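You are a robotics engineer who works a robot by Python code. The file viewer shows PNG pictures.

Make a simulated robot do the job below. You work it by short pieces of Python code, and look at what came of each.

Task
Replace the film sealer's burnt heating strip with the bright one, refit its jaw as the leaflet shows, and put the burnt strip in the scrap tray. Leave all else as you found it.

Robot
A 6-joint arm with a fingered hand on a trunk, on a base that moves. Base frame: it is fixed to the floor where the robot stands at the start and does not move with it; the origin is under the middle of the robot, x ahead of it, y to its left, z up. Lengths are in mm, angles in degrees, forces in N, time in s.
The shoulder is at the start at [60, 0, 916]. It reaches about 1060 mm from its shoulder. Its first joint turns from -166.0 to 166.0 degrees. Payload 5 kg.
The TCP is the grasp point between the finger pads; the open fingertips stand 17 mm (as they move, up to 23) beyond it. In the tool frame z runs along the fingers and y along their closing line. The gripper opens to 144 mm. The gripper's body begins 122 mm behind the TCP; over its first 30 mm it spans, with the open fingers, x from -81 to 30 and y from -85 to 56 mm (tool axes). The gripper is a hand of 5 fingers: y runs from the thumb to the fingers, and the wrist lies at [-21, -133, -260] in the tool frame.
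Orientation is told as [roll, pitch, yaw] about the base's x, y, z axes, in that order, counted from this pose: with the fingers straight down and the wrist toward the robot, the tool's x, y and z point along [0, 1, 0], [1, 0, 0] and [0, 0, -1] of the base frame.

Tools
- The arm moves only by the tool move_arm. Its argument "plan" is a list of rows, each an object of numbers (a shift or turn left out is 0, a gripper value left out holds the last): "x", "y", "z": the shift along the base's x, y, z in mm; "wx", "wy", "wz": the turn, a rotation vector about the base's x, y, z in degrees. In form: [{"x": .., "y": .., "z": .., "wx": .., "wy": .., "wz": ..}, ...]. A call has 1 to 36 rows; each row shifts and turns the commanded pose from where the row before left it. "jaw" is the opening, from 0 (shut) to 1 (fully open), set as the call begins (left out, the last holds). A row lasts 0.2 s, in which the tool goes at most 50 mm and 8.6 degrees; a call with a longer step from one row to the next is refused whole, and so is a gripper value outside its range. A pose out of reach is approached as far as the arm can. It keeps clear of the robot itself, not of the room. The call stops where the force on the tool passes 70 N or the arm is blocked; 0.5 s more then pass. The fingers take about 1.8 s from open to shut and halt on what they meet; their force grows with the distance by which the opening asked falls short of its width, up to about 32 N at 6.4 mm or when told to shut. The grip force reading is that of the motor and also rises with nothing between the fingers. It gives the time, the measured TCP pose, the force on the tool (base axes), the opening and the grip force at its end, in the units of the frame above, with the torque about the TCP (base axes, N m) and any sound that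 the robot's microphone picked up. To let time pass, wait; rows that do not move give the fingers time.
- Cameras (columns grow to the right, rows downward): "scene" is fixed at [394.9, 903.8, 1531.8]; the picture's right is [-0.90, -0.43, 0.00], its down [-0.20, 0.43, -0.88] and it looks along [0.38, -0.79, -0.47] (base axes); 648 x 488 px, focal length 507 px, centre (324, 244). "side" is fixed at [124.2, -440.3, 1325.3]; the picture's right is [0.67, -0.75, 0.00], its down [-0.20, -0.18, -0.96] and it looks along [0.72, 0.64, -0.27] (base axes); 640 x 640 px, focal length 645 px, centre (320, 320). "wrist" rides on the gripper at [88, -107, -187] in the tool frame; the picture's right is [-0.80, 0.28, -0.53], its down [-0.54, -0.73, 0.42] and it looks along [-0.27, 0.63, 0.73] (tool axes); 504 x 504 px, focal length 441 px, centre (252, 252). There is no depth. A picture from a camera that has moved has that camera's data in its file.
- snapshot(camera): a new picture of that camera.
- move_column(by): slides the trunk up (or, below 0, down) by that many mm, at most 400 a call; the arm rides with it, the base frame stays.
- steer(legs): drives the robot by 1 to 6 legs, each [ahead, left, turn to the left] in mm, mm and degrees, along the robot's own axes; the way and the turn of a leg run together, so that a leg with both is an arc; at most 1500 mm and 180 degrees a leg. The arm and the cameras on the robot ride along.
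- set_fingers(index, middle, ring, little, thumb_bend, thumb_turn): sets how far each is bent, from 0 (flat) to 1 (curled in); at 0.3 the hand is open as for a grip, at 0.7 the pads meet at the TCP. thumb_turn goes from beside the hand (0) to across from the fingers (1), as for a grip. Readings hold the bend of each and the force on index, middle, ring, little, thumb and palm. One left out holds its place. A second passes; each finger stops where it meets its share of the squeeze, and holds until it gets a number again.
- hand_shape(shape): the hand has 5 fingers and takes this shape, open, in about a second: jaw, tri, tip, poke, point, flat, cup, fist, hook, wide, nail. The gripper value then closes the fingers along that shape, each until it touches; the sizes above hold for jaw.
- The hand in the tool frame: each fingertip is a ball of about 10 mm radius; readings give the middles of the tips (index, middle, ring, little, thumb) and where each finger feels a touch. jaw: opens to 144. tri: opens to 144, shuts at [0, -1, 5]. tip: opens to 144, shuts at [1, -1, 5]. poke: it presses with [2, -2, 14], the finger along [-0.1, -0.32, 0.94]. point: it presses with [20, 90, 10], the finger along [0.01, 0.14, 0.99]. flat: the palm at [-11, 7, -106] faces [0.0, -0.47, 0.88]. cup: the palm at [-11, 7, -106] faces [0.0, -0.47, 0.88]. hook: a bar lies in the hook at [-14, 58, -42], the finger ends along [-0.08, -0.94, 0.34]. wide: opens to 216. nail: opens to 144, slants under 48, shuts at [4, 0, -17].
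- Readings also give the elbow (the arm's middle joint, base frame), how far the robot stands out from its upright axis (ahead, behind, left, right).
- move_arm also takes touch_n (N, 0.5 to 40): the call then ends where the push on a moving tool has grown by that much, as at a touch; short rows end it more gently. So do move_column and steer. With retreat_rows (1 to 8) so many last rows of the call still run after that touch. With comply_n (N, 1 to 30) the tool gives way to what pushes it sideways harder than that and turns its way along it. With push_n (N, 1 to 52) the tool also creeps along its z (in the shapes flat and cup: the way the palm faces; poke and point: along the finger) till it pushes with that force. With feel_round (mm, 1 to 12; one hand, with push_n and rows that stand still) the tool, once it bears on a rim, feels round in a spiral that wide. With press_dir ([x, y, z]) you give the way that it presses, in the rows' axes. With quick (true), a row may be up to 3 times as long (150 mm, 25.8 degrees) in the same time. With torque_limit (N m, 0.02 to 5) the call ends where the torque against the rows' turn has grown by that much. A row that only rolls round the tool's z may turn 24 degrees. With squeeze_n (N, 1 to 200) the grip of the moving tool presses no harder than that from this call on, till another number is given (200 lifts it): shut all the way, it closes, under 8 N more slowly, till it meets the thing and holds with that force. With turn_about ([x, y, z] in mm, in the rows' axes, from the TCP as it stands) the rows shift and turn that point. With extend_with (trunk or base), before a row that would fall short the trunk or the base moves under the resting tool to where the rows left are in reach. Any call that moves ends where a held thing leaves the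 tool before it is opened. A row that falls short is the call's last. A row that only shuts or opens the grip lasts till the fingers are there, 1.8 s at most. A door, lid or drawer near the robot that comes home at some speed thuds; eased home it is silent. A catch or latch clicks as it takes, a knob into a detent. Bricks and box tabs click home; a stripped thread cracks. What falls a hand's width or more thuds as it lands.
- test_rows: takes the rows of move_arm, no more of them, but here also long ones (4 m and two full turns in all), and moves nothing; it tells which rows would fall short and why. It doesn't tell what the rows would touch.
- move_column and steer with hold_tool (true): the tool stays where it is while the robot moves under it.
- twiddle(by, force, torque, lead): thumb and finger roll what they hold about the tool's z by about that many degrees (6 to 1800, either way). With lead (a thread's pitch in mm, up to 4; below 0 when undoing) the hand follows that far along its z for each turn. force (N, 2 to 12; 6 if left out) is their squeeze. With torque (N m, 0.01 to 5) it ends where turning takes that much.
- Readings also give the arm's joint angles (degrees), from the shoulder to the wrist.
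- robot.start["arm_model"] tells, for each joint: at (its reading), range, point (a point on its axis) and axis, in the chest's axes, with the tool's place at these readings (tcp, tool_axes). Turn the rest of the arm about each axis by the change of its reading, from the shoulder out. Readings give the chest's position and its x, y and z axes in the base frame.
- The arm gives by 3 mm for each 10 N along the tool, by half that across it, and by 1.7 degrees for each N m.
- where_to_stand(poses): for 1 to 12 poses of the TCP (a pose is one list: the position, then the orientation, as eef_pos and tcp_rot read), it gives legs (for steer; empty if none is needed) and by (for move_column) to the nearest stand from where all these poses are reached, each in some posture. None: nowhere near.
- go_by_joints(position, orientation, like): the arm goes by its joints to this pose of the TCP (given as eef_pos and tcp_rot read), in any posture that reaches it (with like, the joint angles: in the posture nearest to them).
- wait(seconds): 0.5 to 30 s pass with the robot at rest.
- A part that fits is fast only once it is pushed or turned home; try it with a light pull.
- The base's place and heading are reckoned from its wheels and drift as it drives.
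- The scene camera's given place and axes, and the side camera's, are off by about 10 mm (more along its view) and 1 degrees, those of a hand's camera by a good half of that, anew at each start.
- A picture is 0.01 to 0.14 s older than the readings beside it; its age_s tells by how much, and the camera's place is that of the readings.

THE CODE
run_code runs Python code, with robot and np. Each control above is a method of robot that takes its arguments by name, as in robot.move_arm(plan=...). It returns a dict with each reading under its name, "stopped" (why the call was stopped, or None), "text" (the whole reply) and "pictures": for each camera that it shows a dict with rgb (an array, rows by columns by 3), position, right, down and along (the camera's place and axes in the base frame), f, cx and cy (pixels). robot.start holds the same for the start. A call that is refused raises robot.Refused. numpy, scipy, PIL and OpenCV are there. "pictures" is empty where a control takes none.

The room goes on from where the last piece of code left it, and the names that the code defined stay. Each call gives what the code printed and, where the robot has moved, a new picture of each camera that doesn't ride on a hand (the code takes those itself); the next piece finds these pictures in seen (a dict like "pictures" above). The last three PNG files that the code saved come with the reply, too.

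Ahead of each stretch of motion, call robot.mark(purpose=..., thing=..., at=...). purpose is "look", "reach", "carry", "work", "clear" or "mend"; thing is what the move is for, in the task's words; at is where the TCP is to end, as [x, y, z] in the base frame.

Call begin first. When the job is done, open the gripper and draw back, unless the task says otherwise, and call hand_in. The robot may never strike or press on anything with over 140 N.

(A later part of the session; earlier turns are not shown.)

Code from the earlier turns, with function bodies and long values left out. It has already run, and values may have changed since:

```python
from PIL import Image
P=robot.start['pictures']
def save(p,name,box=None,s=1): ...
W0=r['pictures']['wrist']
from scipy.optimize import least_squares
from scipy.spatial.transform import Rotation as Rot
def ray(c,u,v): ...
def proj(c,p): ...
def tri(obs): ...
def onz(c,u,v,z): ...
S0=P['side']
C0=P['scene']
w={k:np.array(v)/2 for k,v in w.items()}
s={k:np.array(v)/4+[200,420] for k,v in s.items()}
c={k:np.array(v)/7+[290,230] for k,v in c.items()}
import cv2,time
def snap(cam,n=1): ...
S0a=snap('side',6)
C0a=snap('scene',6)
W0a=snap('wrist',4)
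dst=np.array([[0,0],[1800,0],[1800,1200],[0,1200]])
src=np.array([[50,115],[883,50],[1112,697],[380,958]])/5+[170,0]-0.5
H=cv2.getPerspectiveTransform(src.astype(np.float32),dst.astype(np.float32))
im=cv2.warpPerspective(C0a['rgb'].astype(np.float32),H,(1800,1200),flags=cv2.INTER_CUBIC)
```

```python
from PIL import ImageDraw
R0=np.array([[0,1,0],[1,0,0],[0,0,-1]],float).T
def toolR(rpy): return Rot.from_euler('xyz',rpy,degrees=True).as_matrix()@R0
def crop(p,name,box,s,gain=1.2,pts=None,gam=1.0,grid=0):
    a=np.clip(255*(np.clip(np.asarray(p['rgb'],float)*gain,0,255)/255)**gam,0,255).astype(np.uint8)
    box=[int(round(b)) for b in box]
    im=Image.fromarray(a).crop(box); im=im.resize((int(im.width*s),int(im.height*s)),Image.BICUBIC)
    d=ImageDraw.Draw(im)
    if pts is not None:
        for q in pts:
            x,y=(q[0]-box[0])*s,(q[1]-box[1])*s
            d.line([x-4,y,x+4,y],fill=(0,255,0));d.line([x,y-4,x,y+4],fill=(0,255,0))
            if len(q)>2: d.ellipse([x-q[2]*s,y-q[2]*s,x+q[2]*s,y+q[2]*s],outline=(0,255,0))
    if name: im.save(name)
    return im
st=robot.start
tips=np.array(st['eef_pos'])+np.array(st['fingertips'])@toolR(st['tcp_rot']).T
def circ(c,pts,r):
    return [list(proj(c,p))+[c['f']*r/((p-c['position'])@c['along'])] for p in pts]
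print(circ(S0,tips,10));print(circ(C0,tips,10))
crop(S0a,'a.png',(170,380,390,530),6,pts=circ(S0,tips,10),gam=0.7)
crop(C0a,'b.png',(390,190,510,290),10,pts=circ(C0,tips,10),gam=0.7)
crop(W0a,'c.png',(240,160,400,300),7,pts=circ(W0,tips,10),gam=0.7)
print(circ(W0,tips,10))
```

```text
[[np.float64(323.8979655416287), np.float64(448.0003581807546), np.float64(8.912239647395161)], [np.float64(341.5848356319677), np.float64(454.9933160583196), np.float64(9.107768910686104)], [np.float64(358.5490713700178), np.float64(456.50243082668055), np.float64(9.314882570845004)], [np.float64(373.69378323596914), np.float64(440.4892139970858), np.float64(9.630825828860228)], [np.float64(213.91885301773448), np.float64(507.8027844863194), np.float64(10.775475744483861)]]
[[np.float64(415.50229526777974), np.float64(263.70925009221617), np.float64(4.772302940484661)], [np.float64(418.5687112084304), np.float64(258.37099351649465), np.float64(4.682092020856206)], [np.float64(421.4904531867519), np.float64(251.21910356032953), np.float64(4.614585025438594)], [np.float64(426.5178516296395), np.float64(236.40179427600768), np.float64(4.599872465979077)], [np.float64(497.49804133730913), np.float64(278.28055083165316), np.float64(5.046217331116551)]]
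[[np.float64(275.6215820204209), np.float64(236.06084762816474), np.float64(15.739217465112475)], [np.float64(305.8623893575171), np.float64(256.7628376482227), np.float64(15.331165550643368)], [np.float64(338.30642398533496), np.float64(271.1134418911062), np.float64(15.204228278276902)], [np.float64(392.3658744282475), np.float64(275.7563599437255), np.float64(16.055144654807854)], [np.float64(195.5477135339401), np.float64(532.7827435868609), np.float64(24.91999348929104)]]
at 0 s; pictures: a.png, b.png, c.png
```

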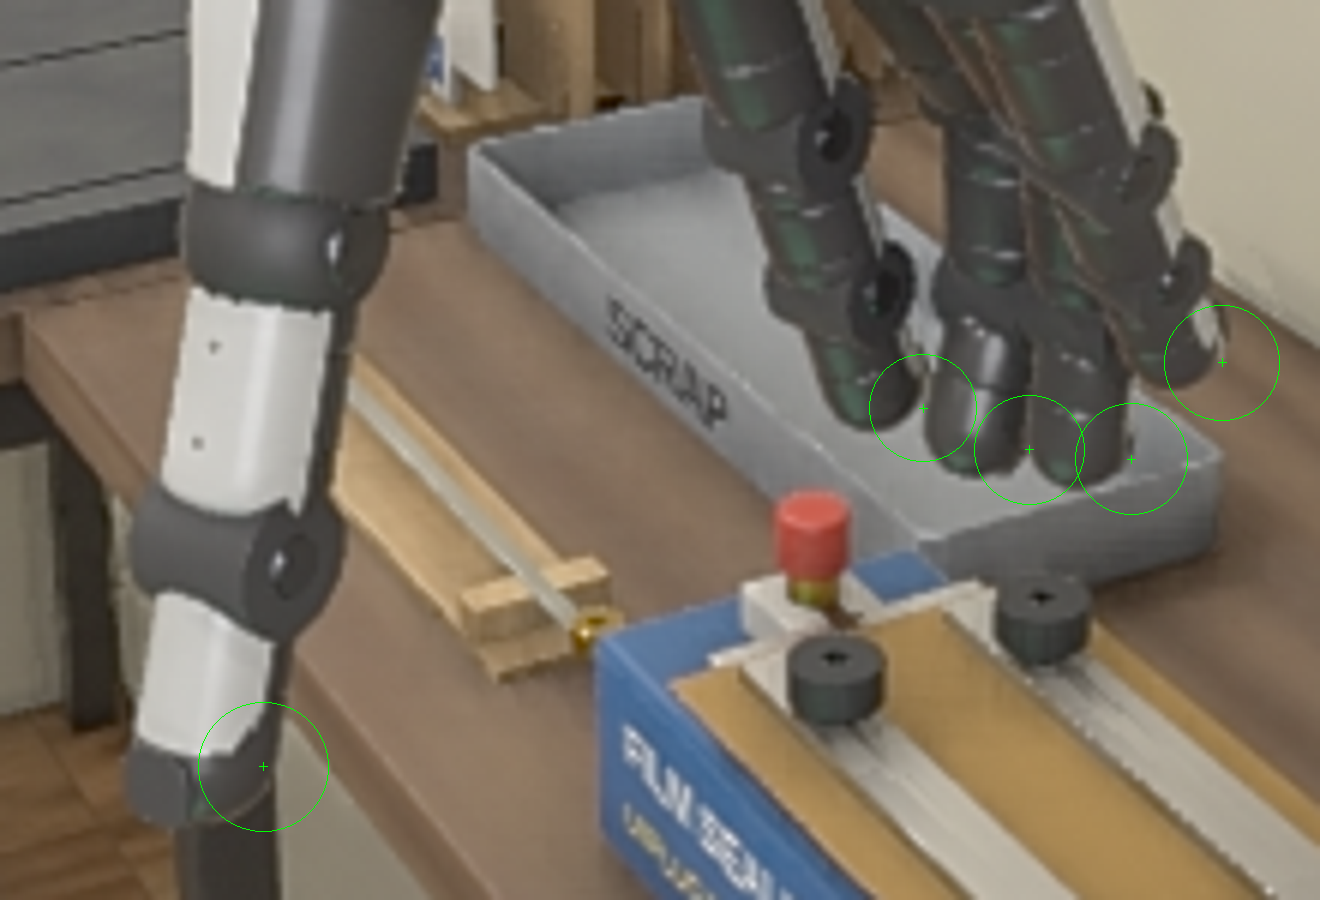

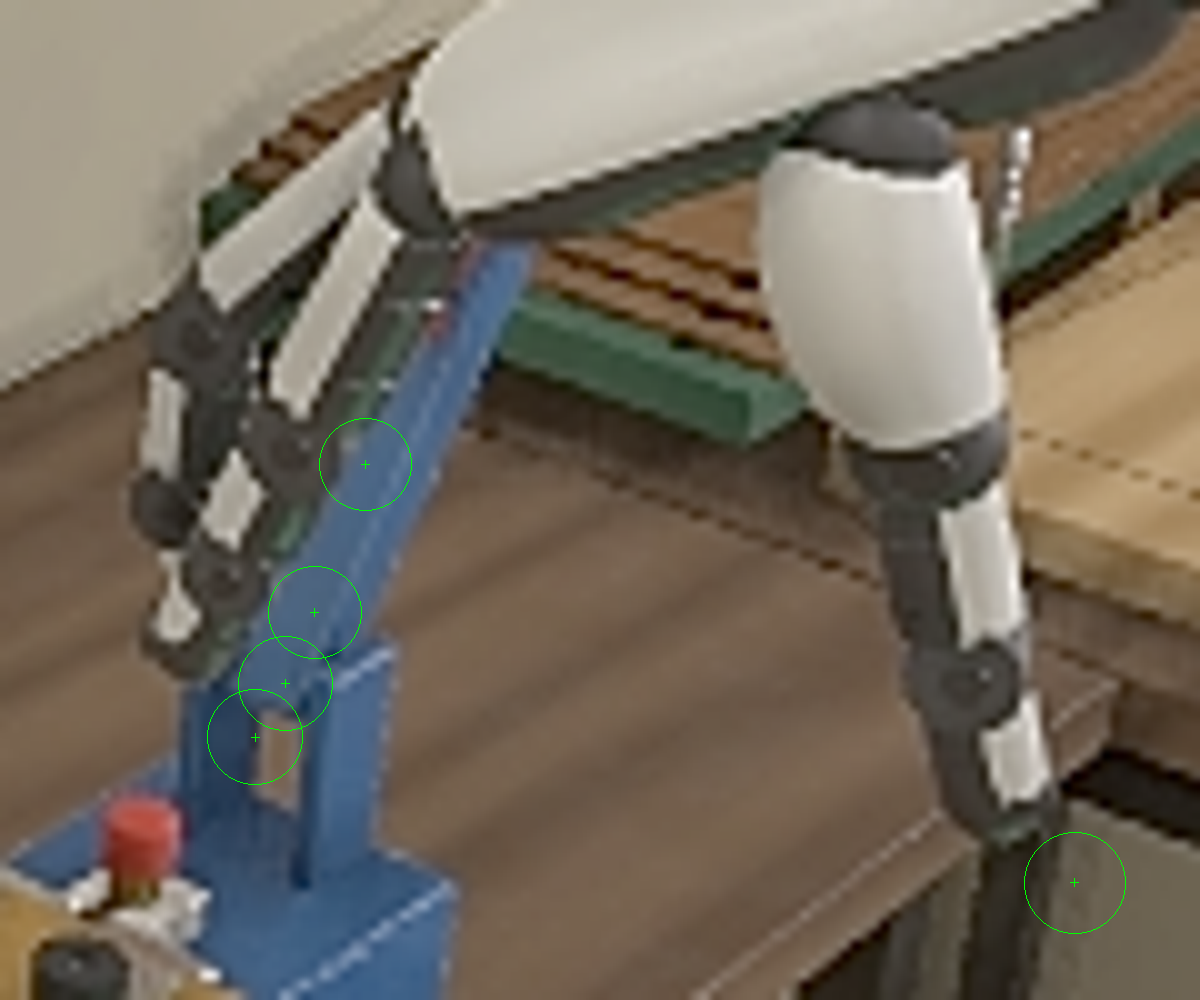

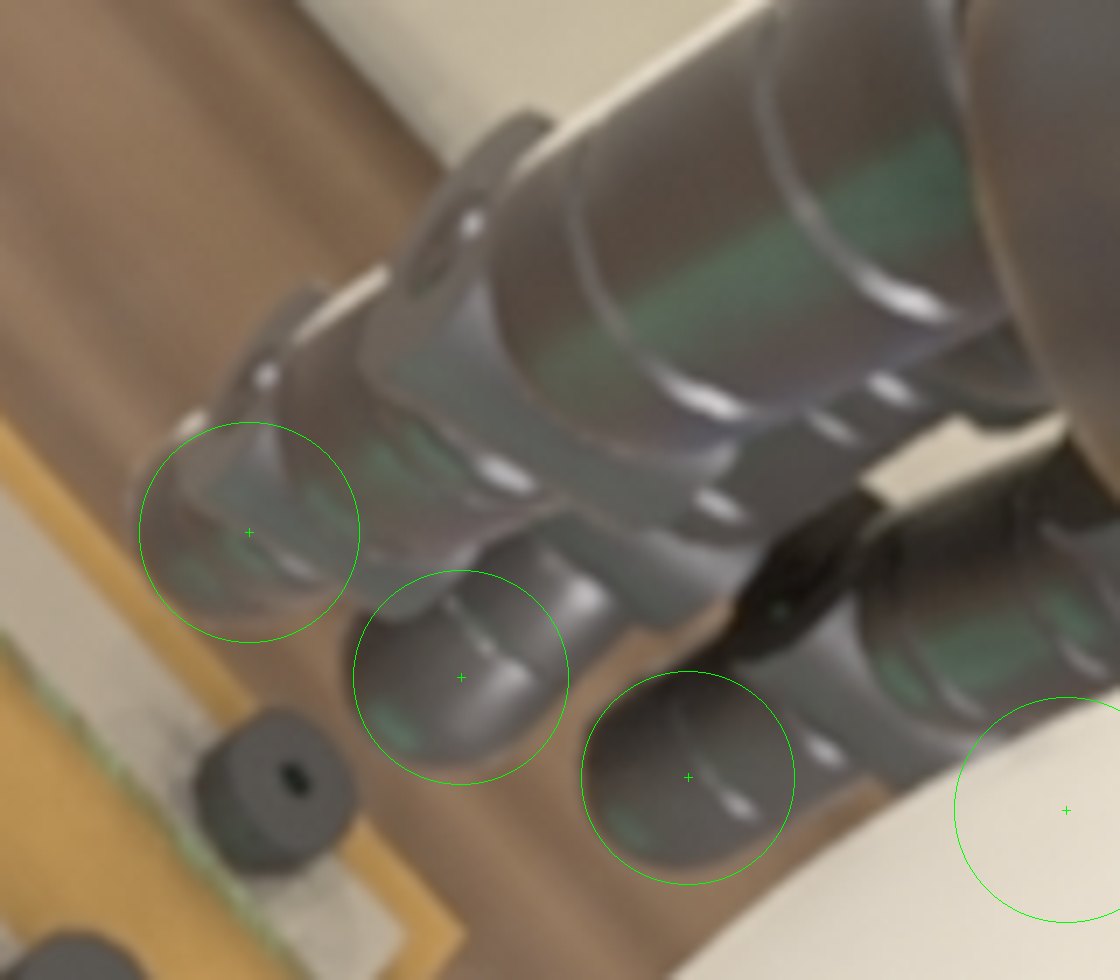

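```python
# ---- bundle adjustment
OBS=[]  # (camkey, camdict, name or xyz, uv, sigma)
def add(key,cam,d,s=1,off=(0,0),sig=0.6):
    for k,uv in d.items(): OBS.append((key,{a:b for a,b in cam.items() if a!='rgb'},k,np.array(uv,float)/s+off,sig))
FIX={}
for i,n in enumerate(['ti','tm','tr','tl','tt']): FIX[n+'0']=tips[i]
add('wrist',W0,dict(N1=(386,439),N2=(578,322),N3=(916,1020),N4=(1061,857),RL=(262,137),Snl=(113,393),Sfl=(487,197),Sfr=(1184,967),Snr=(937,1289),
  Anl=(212,381),Afl=(287,340),Afr=(1008,1134),Anr=(955,1197),Bnl=(417,268),Bfl=(476,234),Bfr=(1140,968),Bnr=(1099,1017),Kfl=(265,72)),5,(70,100),0.5)
add('wrist',W0,dict(E1=(60,217),Knl=(111,287),Knlb=(92,352),Tfr=(327,141),Tnr=(213,181)),2,(0,0),1)
add('wrist',W0,dict(ti0=(232,520),tm0=(446,664),tr0=(683,768)),7,(240,160),1)
add('side',S0,dict(N1=(436,278),N2=(575,237),N3=(672,499),N4=(822,446),RL=(421,180),RR=(876,582),E1=(275,255),Snl=(328,295),Sfr=(962,548),Snr=(680,659),
  Anl=(374,282),Afr=(755,592),Anr=(706,609),Bnl=(510,250),Bfr=(906,537),Bnr=(864,553),Knl=(279,266),Kfl=(493,207),Kfr=(1192,815),Knlb=(281,398)),4,(200,420),0.5)
add('side',S0,dict(ti0=(870,382),tm0=(977,430),tr0=(1081,440),tl0=(1175,342),tt0=(203,760)),6,(170,380),1)
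add('side',S0,dict(Tnl=(470,150),Tnr=(925,545),Tfr=(1220,455)),6,(170,380),1)
add('side',S0,dict(L1=(363,188),L2=(1357,12),L3=(838,1095),L4=(22,885)),4,(300,10),0.7)
add('scene',C0,dict(L1=(50,115),L2=(883,50),L3=(1112,697),L4=(380,958)),5,(170,0),0.7)
add('scene',C0,dict(N1=(484,571),N2=(356,500),N3=(756,393),N4=(630,332),RL=(290,612),RR=(800,292),E1=(116,965),Snl=(455,710),Sfl=(222,570),Snr=(875,422),
  Knl=(328,812),Knlb=(328,950),Kfl=(124,692),Kflb=(126,822),Knr=(1018,340),Knrb=(1005,458)),7,(290,230),0.5)
add('scene',C0,dict(Tnl=(268,662),Tfl=(112,508),Tfr=(860,78),Tnr=(1026,192),E2=(535,792)),6,(110,310),1)
add('scene',C0,dict(ti0=(190,635),tt0=(1003,790)),10,(390,190),1)
CAL={k:np.zeros(6) for k in ['side','scene','wrist']}
def corr(key,c,x=None):
    x=CAL[key] if x is None else x
    M=np.array([c['right'],c['down'],c['along']],float).T
    u_,_,vt=np.linalg.svd(M);M=u_@vt
    M2=M@Rot.from_rotvec(np.radians(x[3:6])).as_matrix()
    o=dict(c);o['position']=np.array(c['position'],float)+M@x[:3];o['right'],o['down'],o['along']=M2.T
    return o
PT={}
def ba(extra=None,verbose=True):
    names=sorted({o[2] for o in OBS if o[2] not in FIX and sum(1 for q in OBS if q[2]==o[2])>1})
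    for n in names:
        if n not in PT: PT[n]=tri([(corr(o[0],o[1]),o[3]) for o in OBS if o[2]==n])[0]
    keys=list(CAL)
    x0=np.concatenate([CAL[k] for k in keys]+[PT[n] for n in names])
    use=[o for o in OBS if o[2] in FIX or o[2] in names]
    def f(x):
        cal={k:x[6*i:6*i+6] for i,k in enumerate(keys)}
        pt=dict(FIX);pt.update({n:x[18+3*i:21+3*i] for i,n in enumerate(names)})
        cache={};r=[]
        for k,c,n,uv,sg in use:
            kk=(k,tuple(c['position']),tuple(c['along']))
            if kk not in cache: cache[kk]=corr(k,c,cal[k])
            r.append((proj(cache[kk],pt[n])-uv)/sg)
        for k in keys:
            r.append(cal[k]/(np.array([4,4,6,.5,.5,.5]) if k=='wrist' else np.array([7,7,14,.8,.8,.8])))
        if extra: r.append(np.array(extra(pt)))
        return np.concatenate(r)
    s=least_squares(f,x0,loss='soft_l1',f_scale=1.5)
    for i,k in enumerate(keys): CAL[k]=s.x[6*i:6*i+6]
    for i,n in enumerate(names): PT[n]=s.x[18+3*i:21+3*i]
    cov=np.linalg.inv(s.jac.T@s.jac);sd=np.sqrt(np.diag(cov))
    r=f(s.x)
    if verbose:
        for i,k in enumerate(keys): print(k,CAL[k],sd[6*i:6*i+6])
        for i,n in enumerate(names): print(n,PT[n],sd[18+3*i:21+3*i])
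        for i,o in enumerate(use):
            if np.abs(r[2*i:2*i+2]).max()>1.5: print('res',o[0],o[2],r[2*i:2*i+2]*o[4])
def level(pt):
    r=[]
    for g in (['N1','N2','N3','N4'],['RL','RR'],['Snl','Sfl','Sfr','Snr'],['Anl','Afr','Anr','Bnl','Bfr','Bnr'],['Knl','Kfl'],['Tnl','Tnr','Tfr']):
        z=np.array([pt[n][2] for n in g]); r+=list((z-z.mean())/0.3)
    r+=[(pt['L1'][2]-pt['L2'][2])/0.5,(pt['L3'][2]-pt['L4'][2])/0.5]
    return r
ba(level)
```

```text
side [ 0.29  1.99  7.84 -0.26  0.72 -0.11] [3.49 2.05 3.68 0.14 0.29 0.21]
scene [ 1.28  3.73 -5.03 -0.78  0.62  0.04] [5.25 4.01 6.24 0.21 0.27 0.23]
wrist [ 3.82  0.65  8.79  0.04 -0.32  0.9 ] [1.51 1.44 1.98 0.27 0.29 0.22]
Afr [649.5 -89.3 859.5] [1.15 0.8  1.18]
Anl [697.95 103.08 859.5 ] [1.41 1.25 1.2 ]
Anr [632.95 -83.29 859.45] [1.13 0.79 1.19]
Bfr [ 699.82 -107.23  859.43] [1.43 0.97 1.2 ]
Bnl [748.74  85.42 859.35] [1.65 1.35 1.21]
Bnr [ 684.59 -101.88  859.33] [1.31 0.88 1.19]
E1 [755.07 209.53 805.4 ] [2.02 2.07 1.67]
Kfl [790.74 132.97 839.33] [1.98 1.77 1.43]
Knl [709.31 160.38 839.51] [1.64 1.68 1.42]
Knlb [708.59 159.6  786.86] [1.81 1.73 1.77]
L1 [ 999.32  177.91 1443.11] [3.31 3.16 2.69]
L2 [ 863.38 -216.32 1443.14] [3.34 1.99 2.69]
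L3 [ 723.61 -168.53 1184.53] [2.16 1.46 1.34]
L4 [ 858.95  227.34 1184.57] [2.39 2.77 1.38]
N1 [695.94  72.7  874.53] [1.26 1.08 1.11]
N2 [746.8   55.01 874.53] [1.48 1.19 1.12]
N3 [650.59 -58.38 874.49] [1.02 0.69 1.1 ]
N4 [700.99 -76.12 874.5 ] [1.25 0.85 1.11]
RL [739.46 119.8  875.69] [1.62 1.47 1.23]
RR [ 656.1  -123.49  875.74] [1.35 1.01 1.23]
Sfl [780.83  82.55 855.18] [1.82 1.48 1.22]
Sfr [ 710.3  -119.59  855.26] [1.49 1.   1.22]
Snl [687.32 115.25 855.12] [1.39 1.29 1.21]
Snr [616.85 -87.04 855.21] [1.04 0.74 1.19]
Tfr [928.22 136.2  809.95] [3.07 2.46 1.94]
Tnl [937.84 452.98 809.92] [3.55 3.87 1.95]
Tnr [837.32 167.91 809.91] [2.54 2.25 1.94]
res wrist E1 [-1.53  0.48]
res side Bnl [ 0.07 -1.23]
res side Kfl [-1.78  0.04]
res side tt0 [-0.16 -1.54]
at 0 s; pictures: none, as the robot has not moved
```

```python
def setframe():
    global O,YAW,Rs
    O=np.mean([PT[k] for k in ['N1','N2','N3','N4']],0)*[1,1,0]
    l=(PT['N1']+PT['N2']-PT['N3']-PT['N4'])+(PT['RL']-PT['RR']); YAW=-np.degrees(np.arctan2(l[0],l[1]))
    Rs=Rot.from_euler('z',YAW,degrees=True).as_matrix()
setframe();print(O,YAW)
def toS(p): return (np.asarray(p,float)-O)@Rs
def toB(p): return np.asarray(p,float)@Rs.T+O
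for k,v in PT.items(): print(k,toS(v))
def topview(key,c,z,ar,lr,s,gain=1.3,grid=50):
    cc=corr(key,c)
    A,L=np.meshgrid(np.arange(ar[1],ar[0],-1/s),np.arange(lr[1],lr[0],-1/s),indexing='ij')
    uv=proj(cc,toB(np.stack([A,L,np.full_like(A,z)],-1))).astype(np.float32)-0.5
    im=cv2.remap(np.asarray(c['rgb'],np.float32),uv[...,0],uv[...,1],cv2.INTER_CUBIC)
    im=Image.fromarray(np.clip(im*gain,0,255).astype(np.uint8));d=ImageDraw.Draw(im)
    if grid:
      for a in range(int(np.ceil(ar[0]/grid))*grid,int(ar[1])+1,grid):
        for l in range(int(np.ceil(lr[0]/grid))*grid,int(lr[1])+1,grid):
            x,y=(lr[1]-l)*s,(ar[1]-a)*s
            d.line([x-3,y,x+3,y],fill=(0,255,0));d.line([x,y-3,x,y+3],fill=(0,255,0))
            if l==int(np.ceil(lr[0]/grid))*grid+grid: d.text((x+4,y),str(a),fill=(255,255,0))
            if a==int(np.ceil(ar[0]/grid))*grid+grid: d.text((x+2,y+4),str(l),fill=(0,255,255))
    return im
topview('scene',C0a,786,(-200,350),(-500,650),1.4).save('a.png')
topview('side',S0a,786,(-200,350),(-500,650),1.4).save('b.png')
crop(C0a,'c.png',(380,110,560,320),6)
```

```text
[698.58  -1.7    0.  ] -19.046404414632125
Afr [-17.8  -98.83 859.5 ]
Anl [-34.79  98.83 859.5 ]
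Anr [-35.41 -98.55 859.45]
Bfr [ 35.62 -99.35 859.43]
Bnl [ 18.98  98.72 859.35]
Bnr [ 19.47 -99.26 859.33]
E1 [-15.53 218.1  805.4 ]
Kfl [ 43.17 157.37 839.33]
Knl [-42.75 156.71 839.51]
Knlb [-43.17 155.73 786.86]
L1 [ 225.67  267.91 1443.11]
L2 [ 225.82 -149.09 1443.14]
L3 [  78.11 -149.53 1184.53]
L4 [  76.85  268.83 1184.57]
N1 [-26.77  69.46 874.53]
N2 [ 27.07  69.34 874.53]
N3 [-26.86 -69.24 874.49]
N4 [ 26.56 -69.56 874.5 ]
RL [ -1.   128.18 875.69]
RR [  -0.41 -128.99  875.74]
Sfl [ 50.26 106.47 855.18]
Sfr [  49.56 -107.61  855.26]
Snl [-48.81 106.87 855.12]
Snr [ -49.4  -107.34  855.21]
Tfr [172.07 205.29 809.95]
Tnl [ 77.78 507.87 809.92]
Tnr [ 75.8  205.6  809.91]
at 0 s; pictures: a.png, b.png, c.png
```

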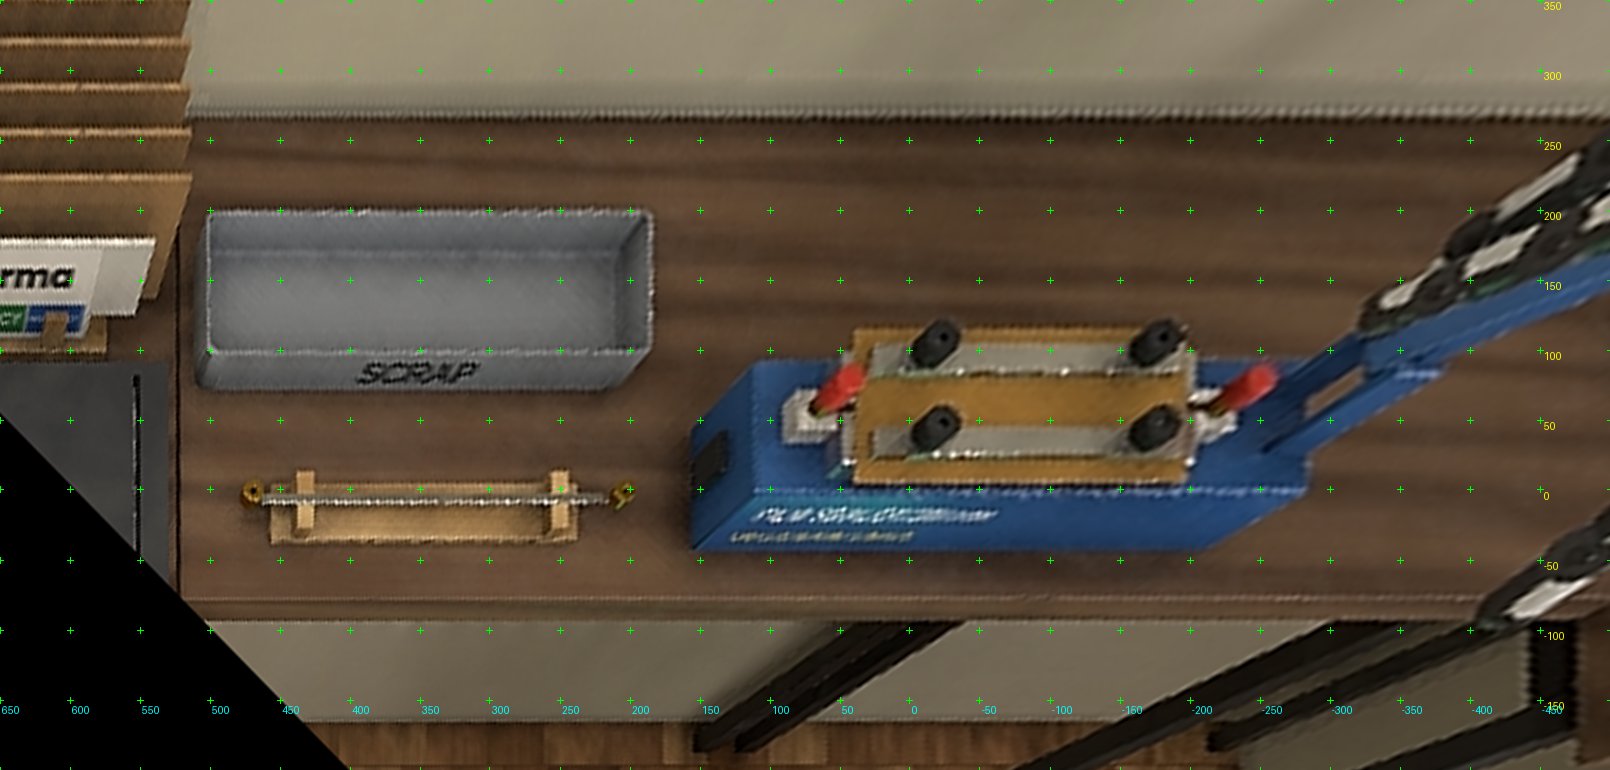

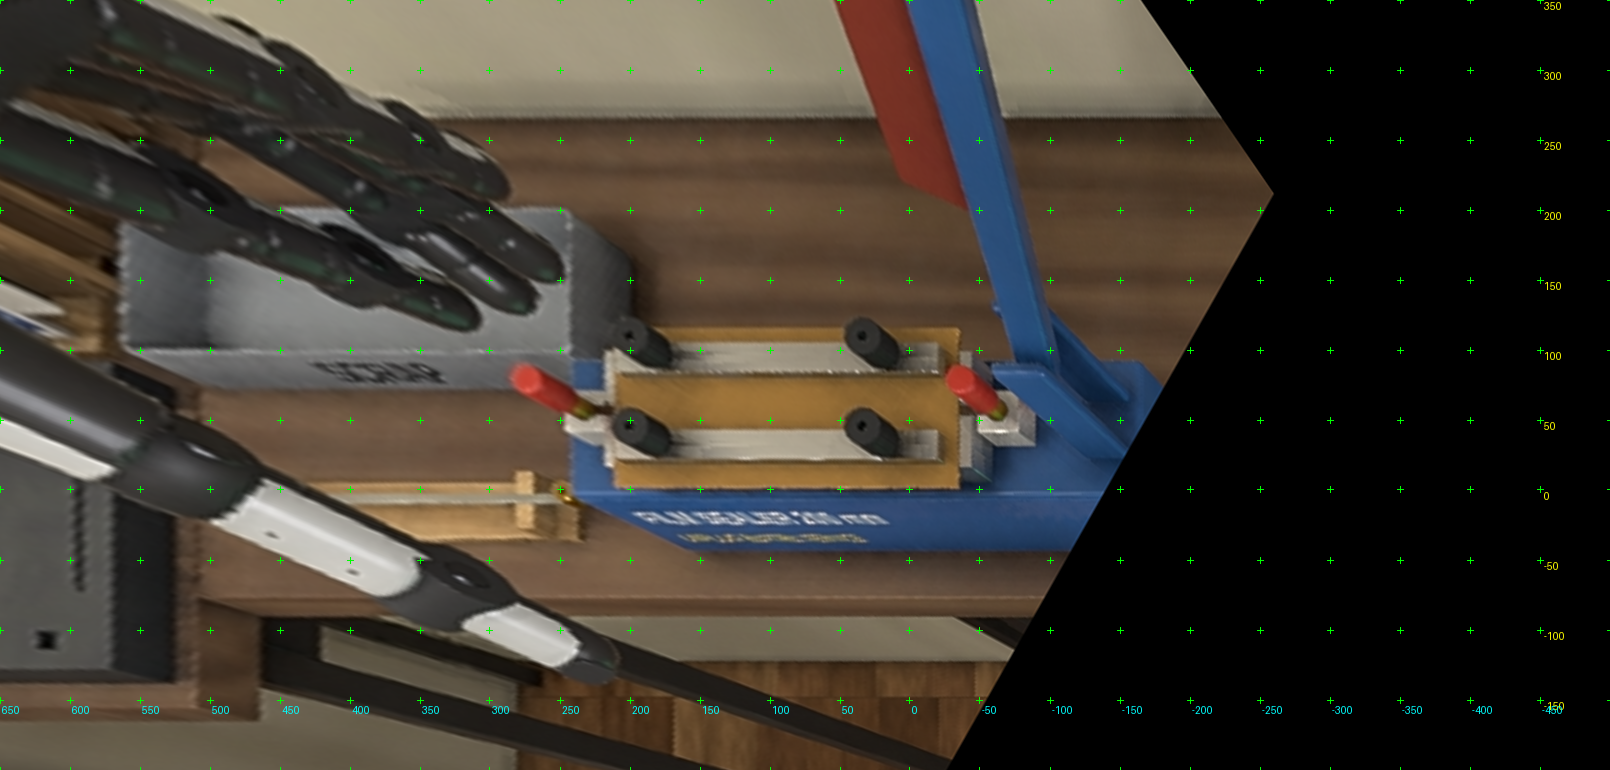

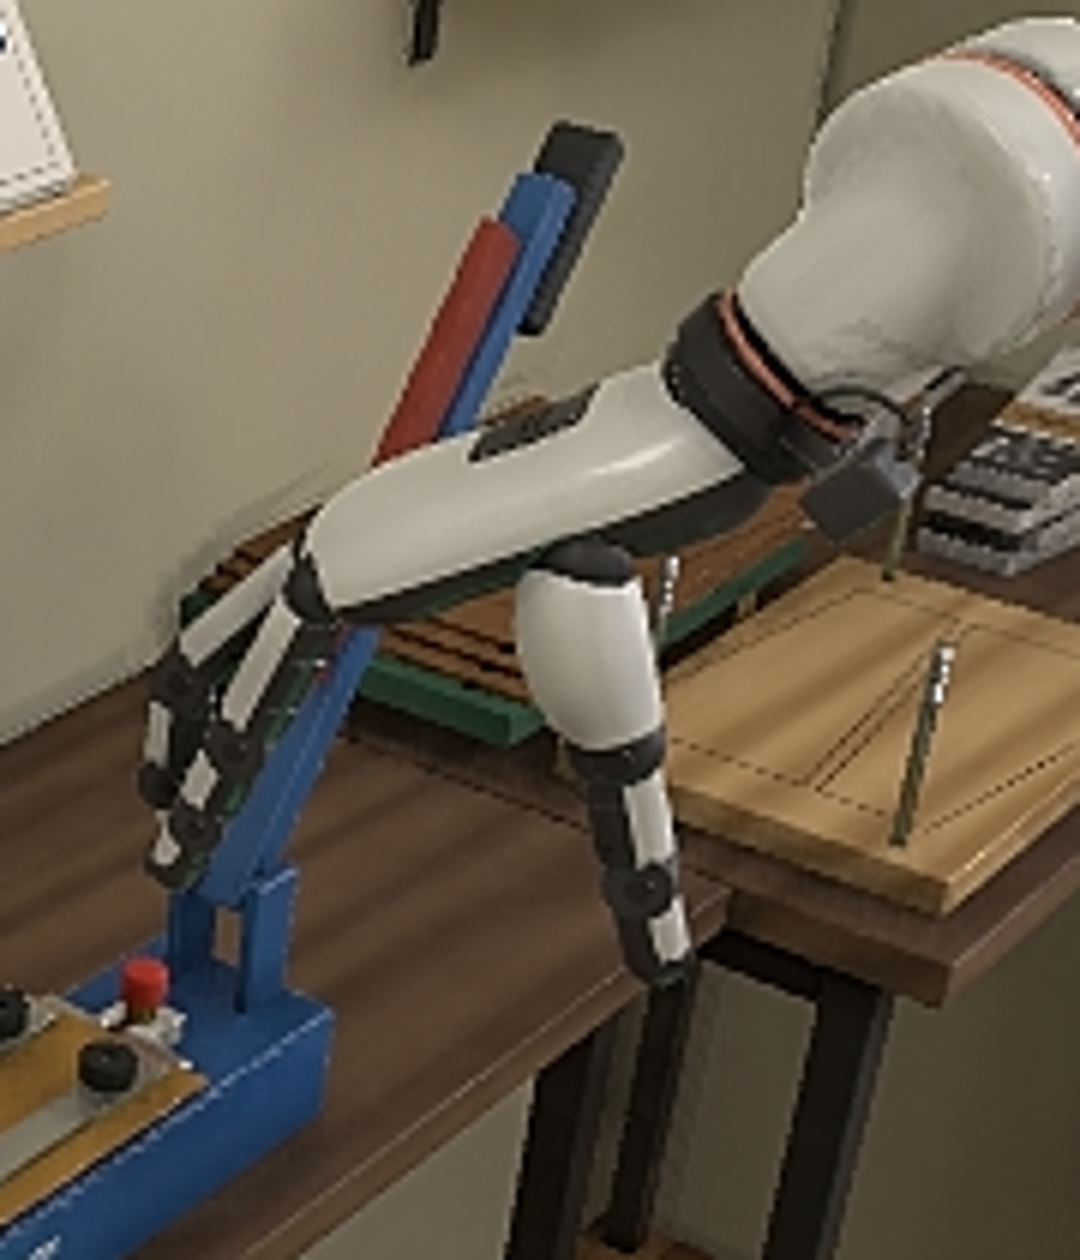

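```python
def onplane(key,c,uv,axis,val):
    o,d=ray(corr(key,c),*uv);o=toS(o);d=d@Rs
    return o+d*(val-o[axis])/d[axis]
# lever in scene crop (380,110) x6
for n,uv,a in [('pad top',(485,220),8),('pad top n',(518,237),-8),('arm top',(570,185),-9),('handle',(623,140),-12),('post top near back',(296,868),-18),('post top near front',(257,890),-18),('post bottom',(247,1012),-18),('base corner',(332,1012),-43),('shelf corner',(108,183),None)]:
    if a is not None: print(n,onplane('scene',C0,np.array(uv)/6+[380,110],0,a))
for n,uv,a in [('pad low far',(1113,402),8),('pad low near',(1160,478),-8),('post top front',(948,612),-18),('post top back',(1022,683),-18),('post bottom front',(922,818),-12)]:
    print(n,onplane('side',S0,np.array(uv)/4+[200,420],0,a))
print('pad top side',onplane('side',S0,(612,396),0,8))
# shelf corners
p,res=tri([(corr('side',S0),np.array([887,1133])/4+[300,10]),(corr('scene',C0),np.array([1142,700])/5+[170,0])]);print('shelf r top',toS(p),res)
p,res=tri([(corr('side',S0),np.array([-2,900])/4+[300,10]),(corr('scene',C0),np.array([340,988])/5+[170,0])]);print('shelf l top',toS(p),res)
print('shelf bottom',onplane('side',S0,(520,306),0,toS(p)[0]))
print('robot',toS([0,0,0]))
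cur=np.array(st['eef_pos'])
for n,p,pitch in [('strip',[-15,347,805],0),('tray',[110,355,800],0),('tray',[110,355,800],-20),('behind',[170,100,800],0),('behind',[120,0,800],0),('RR',[0,-129,870],0)]:
    d=toB(p)-cur
    rv=(Rot.from_euler('z',YAW,degrees=True)*Rot.from_euler('y',pitch,degrees=True)).as_rotvec(degrees=True)
    print(n,robot.test_rows(plan=[dict(x=d[0],y=d[1],z=d[2],wx=rv[0],wy=rv[1],wz=rv[2])])['text'])
```

```text
pad top [   8.   -337.05 1140.42]
pad top n [  -8.   -336.54 1137.1 ]
arm top [  -9.   -372.13 1151.09]
handle [ -12.   -406.49 1163.32]
post top near back [ -18.   -206.71  898.82]
post top near front [ -18.   -178.29  900.18]
post bottom [ -18.   -181.44  839.51]
base corner [ -43.   -207.23  838.97]
pad low far [   8.   -201.97  969.96]
pad low near [  -8.   -233.73  973.44]
post top front [ -18.   -177.73  904.95]
post top back [ -18.   -205.28  903.13]
post bottom front [ -12.   -166.14  832.1 ]
pad top side [   8.   -323.24 1141.82]
shelf r top [  75.31 -168.82 1179.3 ] [array([ 0.07, -0.16]), array([0.01, 0.07])]
shelf l top [  76.44  286.75 1177.69] [array([ 0.06, -0.14]), array([0.04, 0.13])]
shelf bottom [  76.44 -167.   1165.9 ]
robot [-660.89 -226.37    0.  ]
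strip every row is in reach
fingertips at the last pose, as now bent (base frame): [[877.0, 314.0, 801.0], [870.0, 290.0, 800.0], [863.0, 268.0, 806.0], [853.0, 248.0, 832.0], [719.0, 359.0, 803.0]]
tray would fall short: row 1 (row 1: the arm is stretched; short by 46.0 mm and 2.0 degrees; no clear posture reaches the last pose from here; it does with the base 100.0 mm ahead and 0.0 to the left and the trunk moved by 150.0; it does with the tool turned by [13.0, -27.0, 0.0] degrees about the base axes; with extend_with the robot looks for a place from which the rows are in reach)
fingertips at the last pose, as now bent (base frame): [[998.0, 281.0, 796.0], [991.0, 257.0, 795.0], [984.0, 235.0, 801.0], [974.0, 215.0, 827.0], [840.0, 326.0, 798.0]]
tray every row is in reach
fingertips at the last pose, as now bent (base frame): [[995.0, 282.0, 824.0], [988.0, 258.0, 823.0], [979.0, 236.0, 829.0], [961.0, 219.0, 853.0], [846.0, 324.0, 770.0]]
behind every row is in reach
fingertips at the last pose, as now bent (base frame): [[971.0, 20.0, 796.0], [964.0, -4.0, 795.0], [958.0, -26.0, 801.0], [948.0, -46.0, 827.0], [813.0, 65.0, 798.0]]
behind every row is in reach
fingertips at the last pose, as now bent (base frame): [[892.0, -58.0, 796.0], [884.0, -82.0, 795.0], [878.0, -104.0, 801.0], [868.0, -124.0, 827.0], [734.0, -13.0, 798.0]]
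RR every row is in reach
fingertips at the last pose, as now bent (base frame): [[736.0, -141.0, 866.0], [729.0, -165.0, 865.0], [722.0, -187.0, 871.0], [712.0, -207.0, 897.0], [578.0, -96.0, 868.0]]
at 0 s; pictures: scene, side
```

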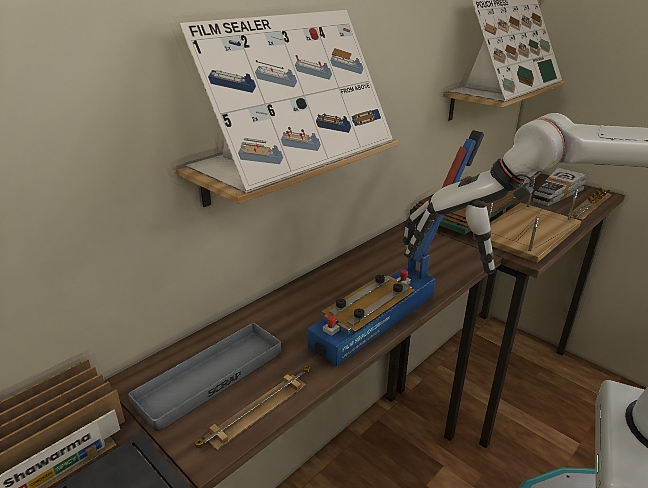

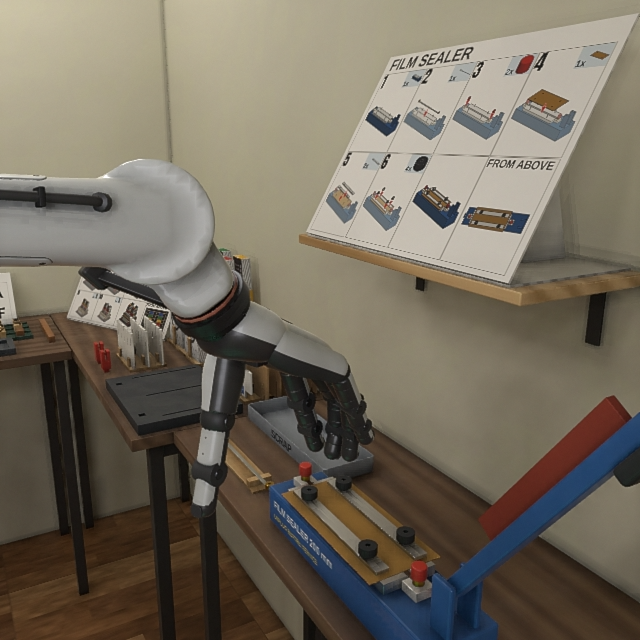

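```python
LAST=dict(st); LOG=[]
def upd(r,show=True):
    global LAST
    LAST=dict(LAST); LAST.update({k:v for k,v in r.items() if k!='pictures'}); LOG.append({k:v for k,v in r.items() if k!='pictures'})
    if show: rep()
    return r
def pose():
    return toS(LAST['eef_pos']),Rot.from_matrix(Rs.T)*Rot.from_euler('xyz',LAST['tcp_rot'],degrees=True)
def rep():
    p,R=pose()
    print('t',LAST['t'],'S',p,'rpy',R.as_euler('xyz',degrees=True),'F',np.array(LAST['wrist_force'])@Rs,'M',np.array(LAST['moment'])@Rs,'open',LAST['opening'],'grip',LAST['finger_force'],'ff',LAST['finger forces'],'STOP:',LAST['stopped'])
def E(rpy): return Rot.from_euler('xyz',rpy,degrees=True)
def mkrows(ps,Rr):
    rows=[]
    for i in range(1,len(ps)):
        d=Rs@(ps[i]-ps[i-1]); w=Rs@(Rr[i]*Rr[i-1].inv()).as_rotvec(degrees=True)
        rows.append(dict(x=float(d[0]),y=float(d[1]),z=float(d[2]),wx=float(w[0]),wy=float(w[1]),wz=float(w[2])))
    return rows
def path(wps,rpy=None,v=36,rad=25,wmax=7,nmin=1,v0=12,v1=8,start=None,rspan=(0,1)):
    p0,Ra=pose() if start is None else start
    Pn=[p0]+[np.array(w,float) for w in wps]
    pts=[Pn[0]]
    for i in range(1,len(Pn)-1):
        a,b,c=Pn[i-1],Pn[i],Pn[i+1]
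        r1=min(rad,np.linalg.norm(b-a)*0.5);r2=min(rad,np.linalg.norm(c-b)*0.5)
        s0=b+(a-b)/max(np.linalg.norm(a-b),1e-6)*r1;s1=b+(c-b)/max(np.linalg.norm(c-b),1e-6)*r2
        for t in np.linspace(0,1,9): pts.append((1-t)**2*s0+2*t*(1-t)*b+t*t*s1)
    pts.append(Pn[-1]);pts=np.array(pts)
    s=np.r_[0,np.cumsum(np.linalg.norm(np.diff(pts,axis=0),axis=1))];L=s[-1]
    rv=np.zeros(3) if rpy is None else (E(rpy)*Ra.inv()).as_rotvec(degrees=True)
    n=nmin
    while True:
        k=np.arange(n);sp=np.minimum(np.minimum(v0*(1+k),v1*(n-k)),v).astype(float)
        if sp.sum()>=L:
            u=np.r_[0,np.cumsum(sp)/sp.sum()]
            ur=np.clip((u-rspan[0])/(rspan[1]-rspan[0]),0,1)
            if np.diff(ur).max()*np.linalg.norm(rv)<=wmax: break
        n+=1
    ps=np.stack([np.interp(u*L,s,pts[:,j]) for j in range(3)],1)
    return mkrows(ps,[Rot.from_rotvec(rv*t,degrees=True)*Ra for t in ur])
def go(wps,rpy=None,op=None,v=36,rad=25,nmin=1,v0=12,v1=8,rspan=(0,1),show=True,**kw):
    rows=path(wps,rpy,v,rad,nmin=nmin,v0=v0,v1=v1,rspan=rspan)
    if op is not None: kw['jaw']=float(op/144)
    return upd(robot.move_arm(plan=rows,**kw),show)
def mark(purpose,thing,p): robot.mark(purpose=purpose,thing=thing,at=[float(round(x,1)) for x in toB(p)])
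def camtool(c):
    Rt=toolR(LAST['tcp_rot']); return (c['position']-np.array(LAST['eef_pos']))@Rt
def tipsS():
    return toS(np.array(LAST['eef_pos'])+np.array(LAST['fingertips'])@toolR(LAST['tcp_rot']).T)
mark('reach','black nut, front left',[-27,69.4,872])
r=upd(robot.hand_shape(shape='tip'));print(r['text'])
r=go([[-35,66,945],[-27,69.4,915]],rpy=[0,0,0],op=42);print(r['text'])
W1=snap('wrist',3);print(camtool(W1))
crop(W1,'a.png',(0,0,504,504),2.4,pts=circ(corr('wrist',W1),toB(tipsS()),10)+[proj(corr('wrist',W1),p) for p in PT.values()])
```

```text
t 0.9 S [-147.8   -64.25 1000.3 ] rpy [-0.1   0.   18.85] F [ 0.13 -0.69  0.6 ] M [-0.01 -0.01  0.01] open 139.6 grip 0.1 ff [0.0, 0.1, 0.1, 0.1, 0.0, 0.1] STOP: None
t: 0.9
eef_pos: [537.9, -14.2, 1000.3]
tcp_rot: [-0.1, 0.0, -0.2]
wrist_force: [-0.1, -0.7, 0.6]
moment: [-0.01, -0.01, 0.01]
opening: 139.6
finger_force: 0.1
shape: tip
bend: [0.32, 0.9, 0.94, 0.93, 0.31, 0.97]
finger forces: [0.0, 0.1, 0.1, 0.1, 0.0, 0.1]
fingertips: [[-0.1, 77.1, 6.3], [-13.9, -4.6, -60.3], [-36.3, -9.8, -75.6], [-51.9, -13.7, -80.4], [0.0, -83.1, 2.0]]
joint angles: [5.7, -17.0, 0.0, 113.0, -10.0, 55.0, -22.2]
elbow: [-6.7, 5.6, 1268.3]
trunk travel left (down, up): [-325.0, 265.0]
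robot x, y, heading: [1.4, -0.8, 0.2]
stands out: [628.0, 319.0, 319.0, 319.0]
chest position: [1.1, -0.3, 915.8]
chest axes: [[1.0, 0.0, -0.0003], [0.0, 1.0, -0.0003], [0.0003, 0.0003, 1.0]]
t 3.9 S [-27.05  68.31 915.5 ] rpy [0.5  0.   0.15] F [-0.2  1.2 -0.2] M [ 0.03 -0.02  0.  ] open 42.1 grip 0.1 ff [0.1, 0.0, 0.0, 0.0, 0.1, 0.1] STOP: None
t: 3.9
eef_pos: [695.3, 71.7, 915.5]
tcp_rot: [0.5, 0.0, -18.9]
wrist_force: [0.2, 1.2, -0.2]
moment: [0.02, -0.03, 0.0]
opening: 42.1
finger_force: 0.1
shape: tip
bend: [0.58, 0.93, 0.95, 0.96, 0.58, 1.0]
finger forces: [0.1, 0.0, 0.0, 0.0, 0.1, 0.1]
fingertips: [[-0.3, 29.6, 6.6], [-12.2, -5.2, -67.1], [-36.3, -10.4, -79.0], [-51.2, -12.0, -87.8], [0.6, -31.8, 4.4]]
joint angles: [-10.6, 10.9, 0.0, 95.7, -38.4, 49.8, 30.6]
elbow: [160.2, 17.3, 1256.8]
joints allow a turn about the tool's z of: [90.0, -130.0]
trunk travel left (down, up): [-325.0, 265.0]
robot x, y, heading: [1.4, -0.8, 0.2]
stands out: [764.0, 319.0, 319.0, 319.0]
chest position: [1.7, -0.0, 915.8]
chest axes: [[1.0, 0.0, -0.001], [0.0, 1.0, -0.0006], [0.001, 0.0006, 1.0]]
[  91.37 -106.83 -186.51]
at 4 s; pictures: scene, side, a.png
```

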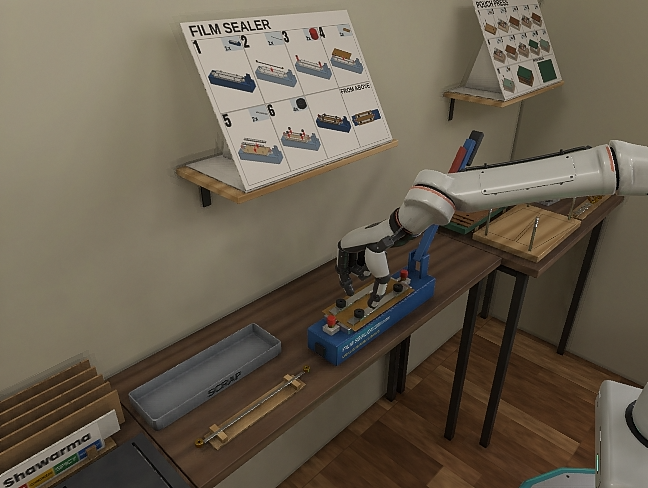

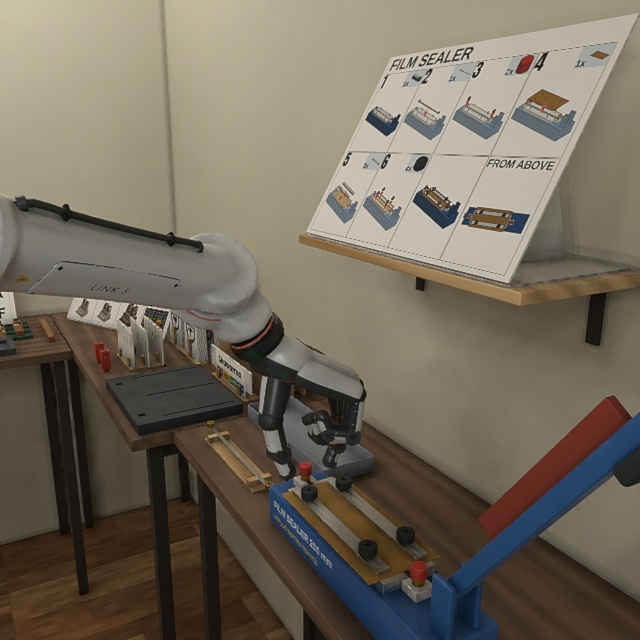

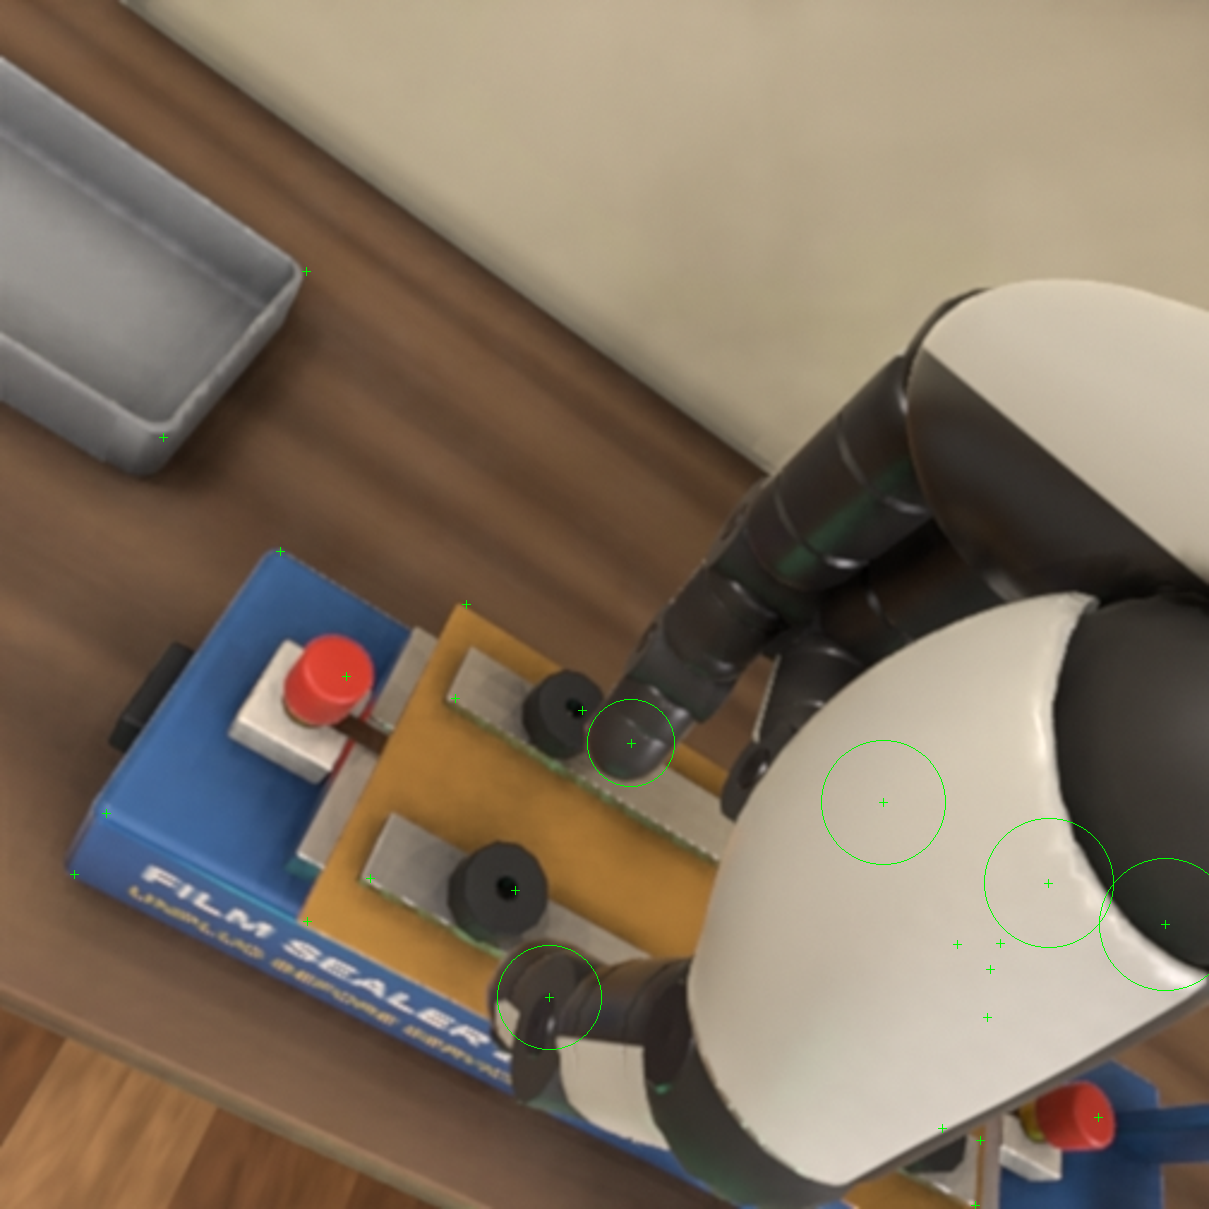

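```python
def camRtool(c,rot):
    return toolR(rot).T@np.array([c['right'],c['down'],c['along']]).T
print(camRtool(W0,st['tcp_rot']).T.round(4).tolist());print(camRtool(W1,LAST['tcp_rot']).T.round(4).tolist())
print(robot.snapshot(camera='wrist')['text'])
crop(W1,'a.png',(20,210,320,460),5,gam=0.8)
S1=snap('side',3);C1=snap('scene',3)
T1=toB(tipsS())
crop(S1,'b.png',(240,380,380,510),9,gam=0.7,pts=circ(corr('side',S1),T1[[0,4]],10))
crop(C1,'c.png',(310,240,420,340),10,gam=0.7,pts=circ(corr('scene',C1),T1[[0,4]],10))
```

```text
[[-0.7959, 0.285, -0.5342], [-0.5432, -0.726, 0.422], [-0.2674, 0.626, 0.7326]]
[[-0.7942, 0.2847, -0.5369], [-0.5446, -0.7254, 0.421], [-0.2695, 0.6267, 0.7312]]
taken
at 4 s; pictures: a.png, b.png, c.png
```

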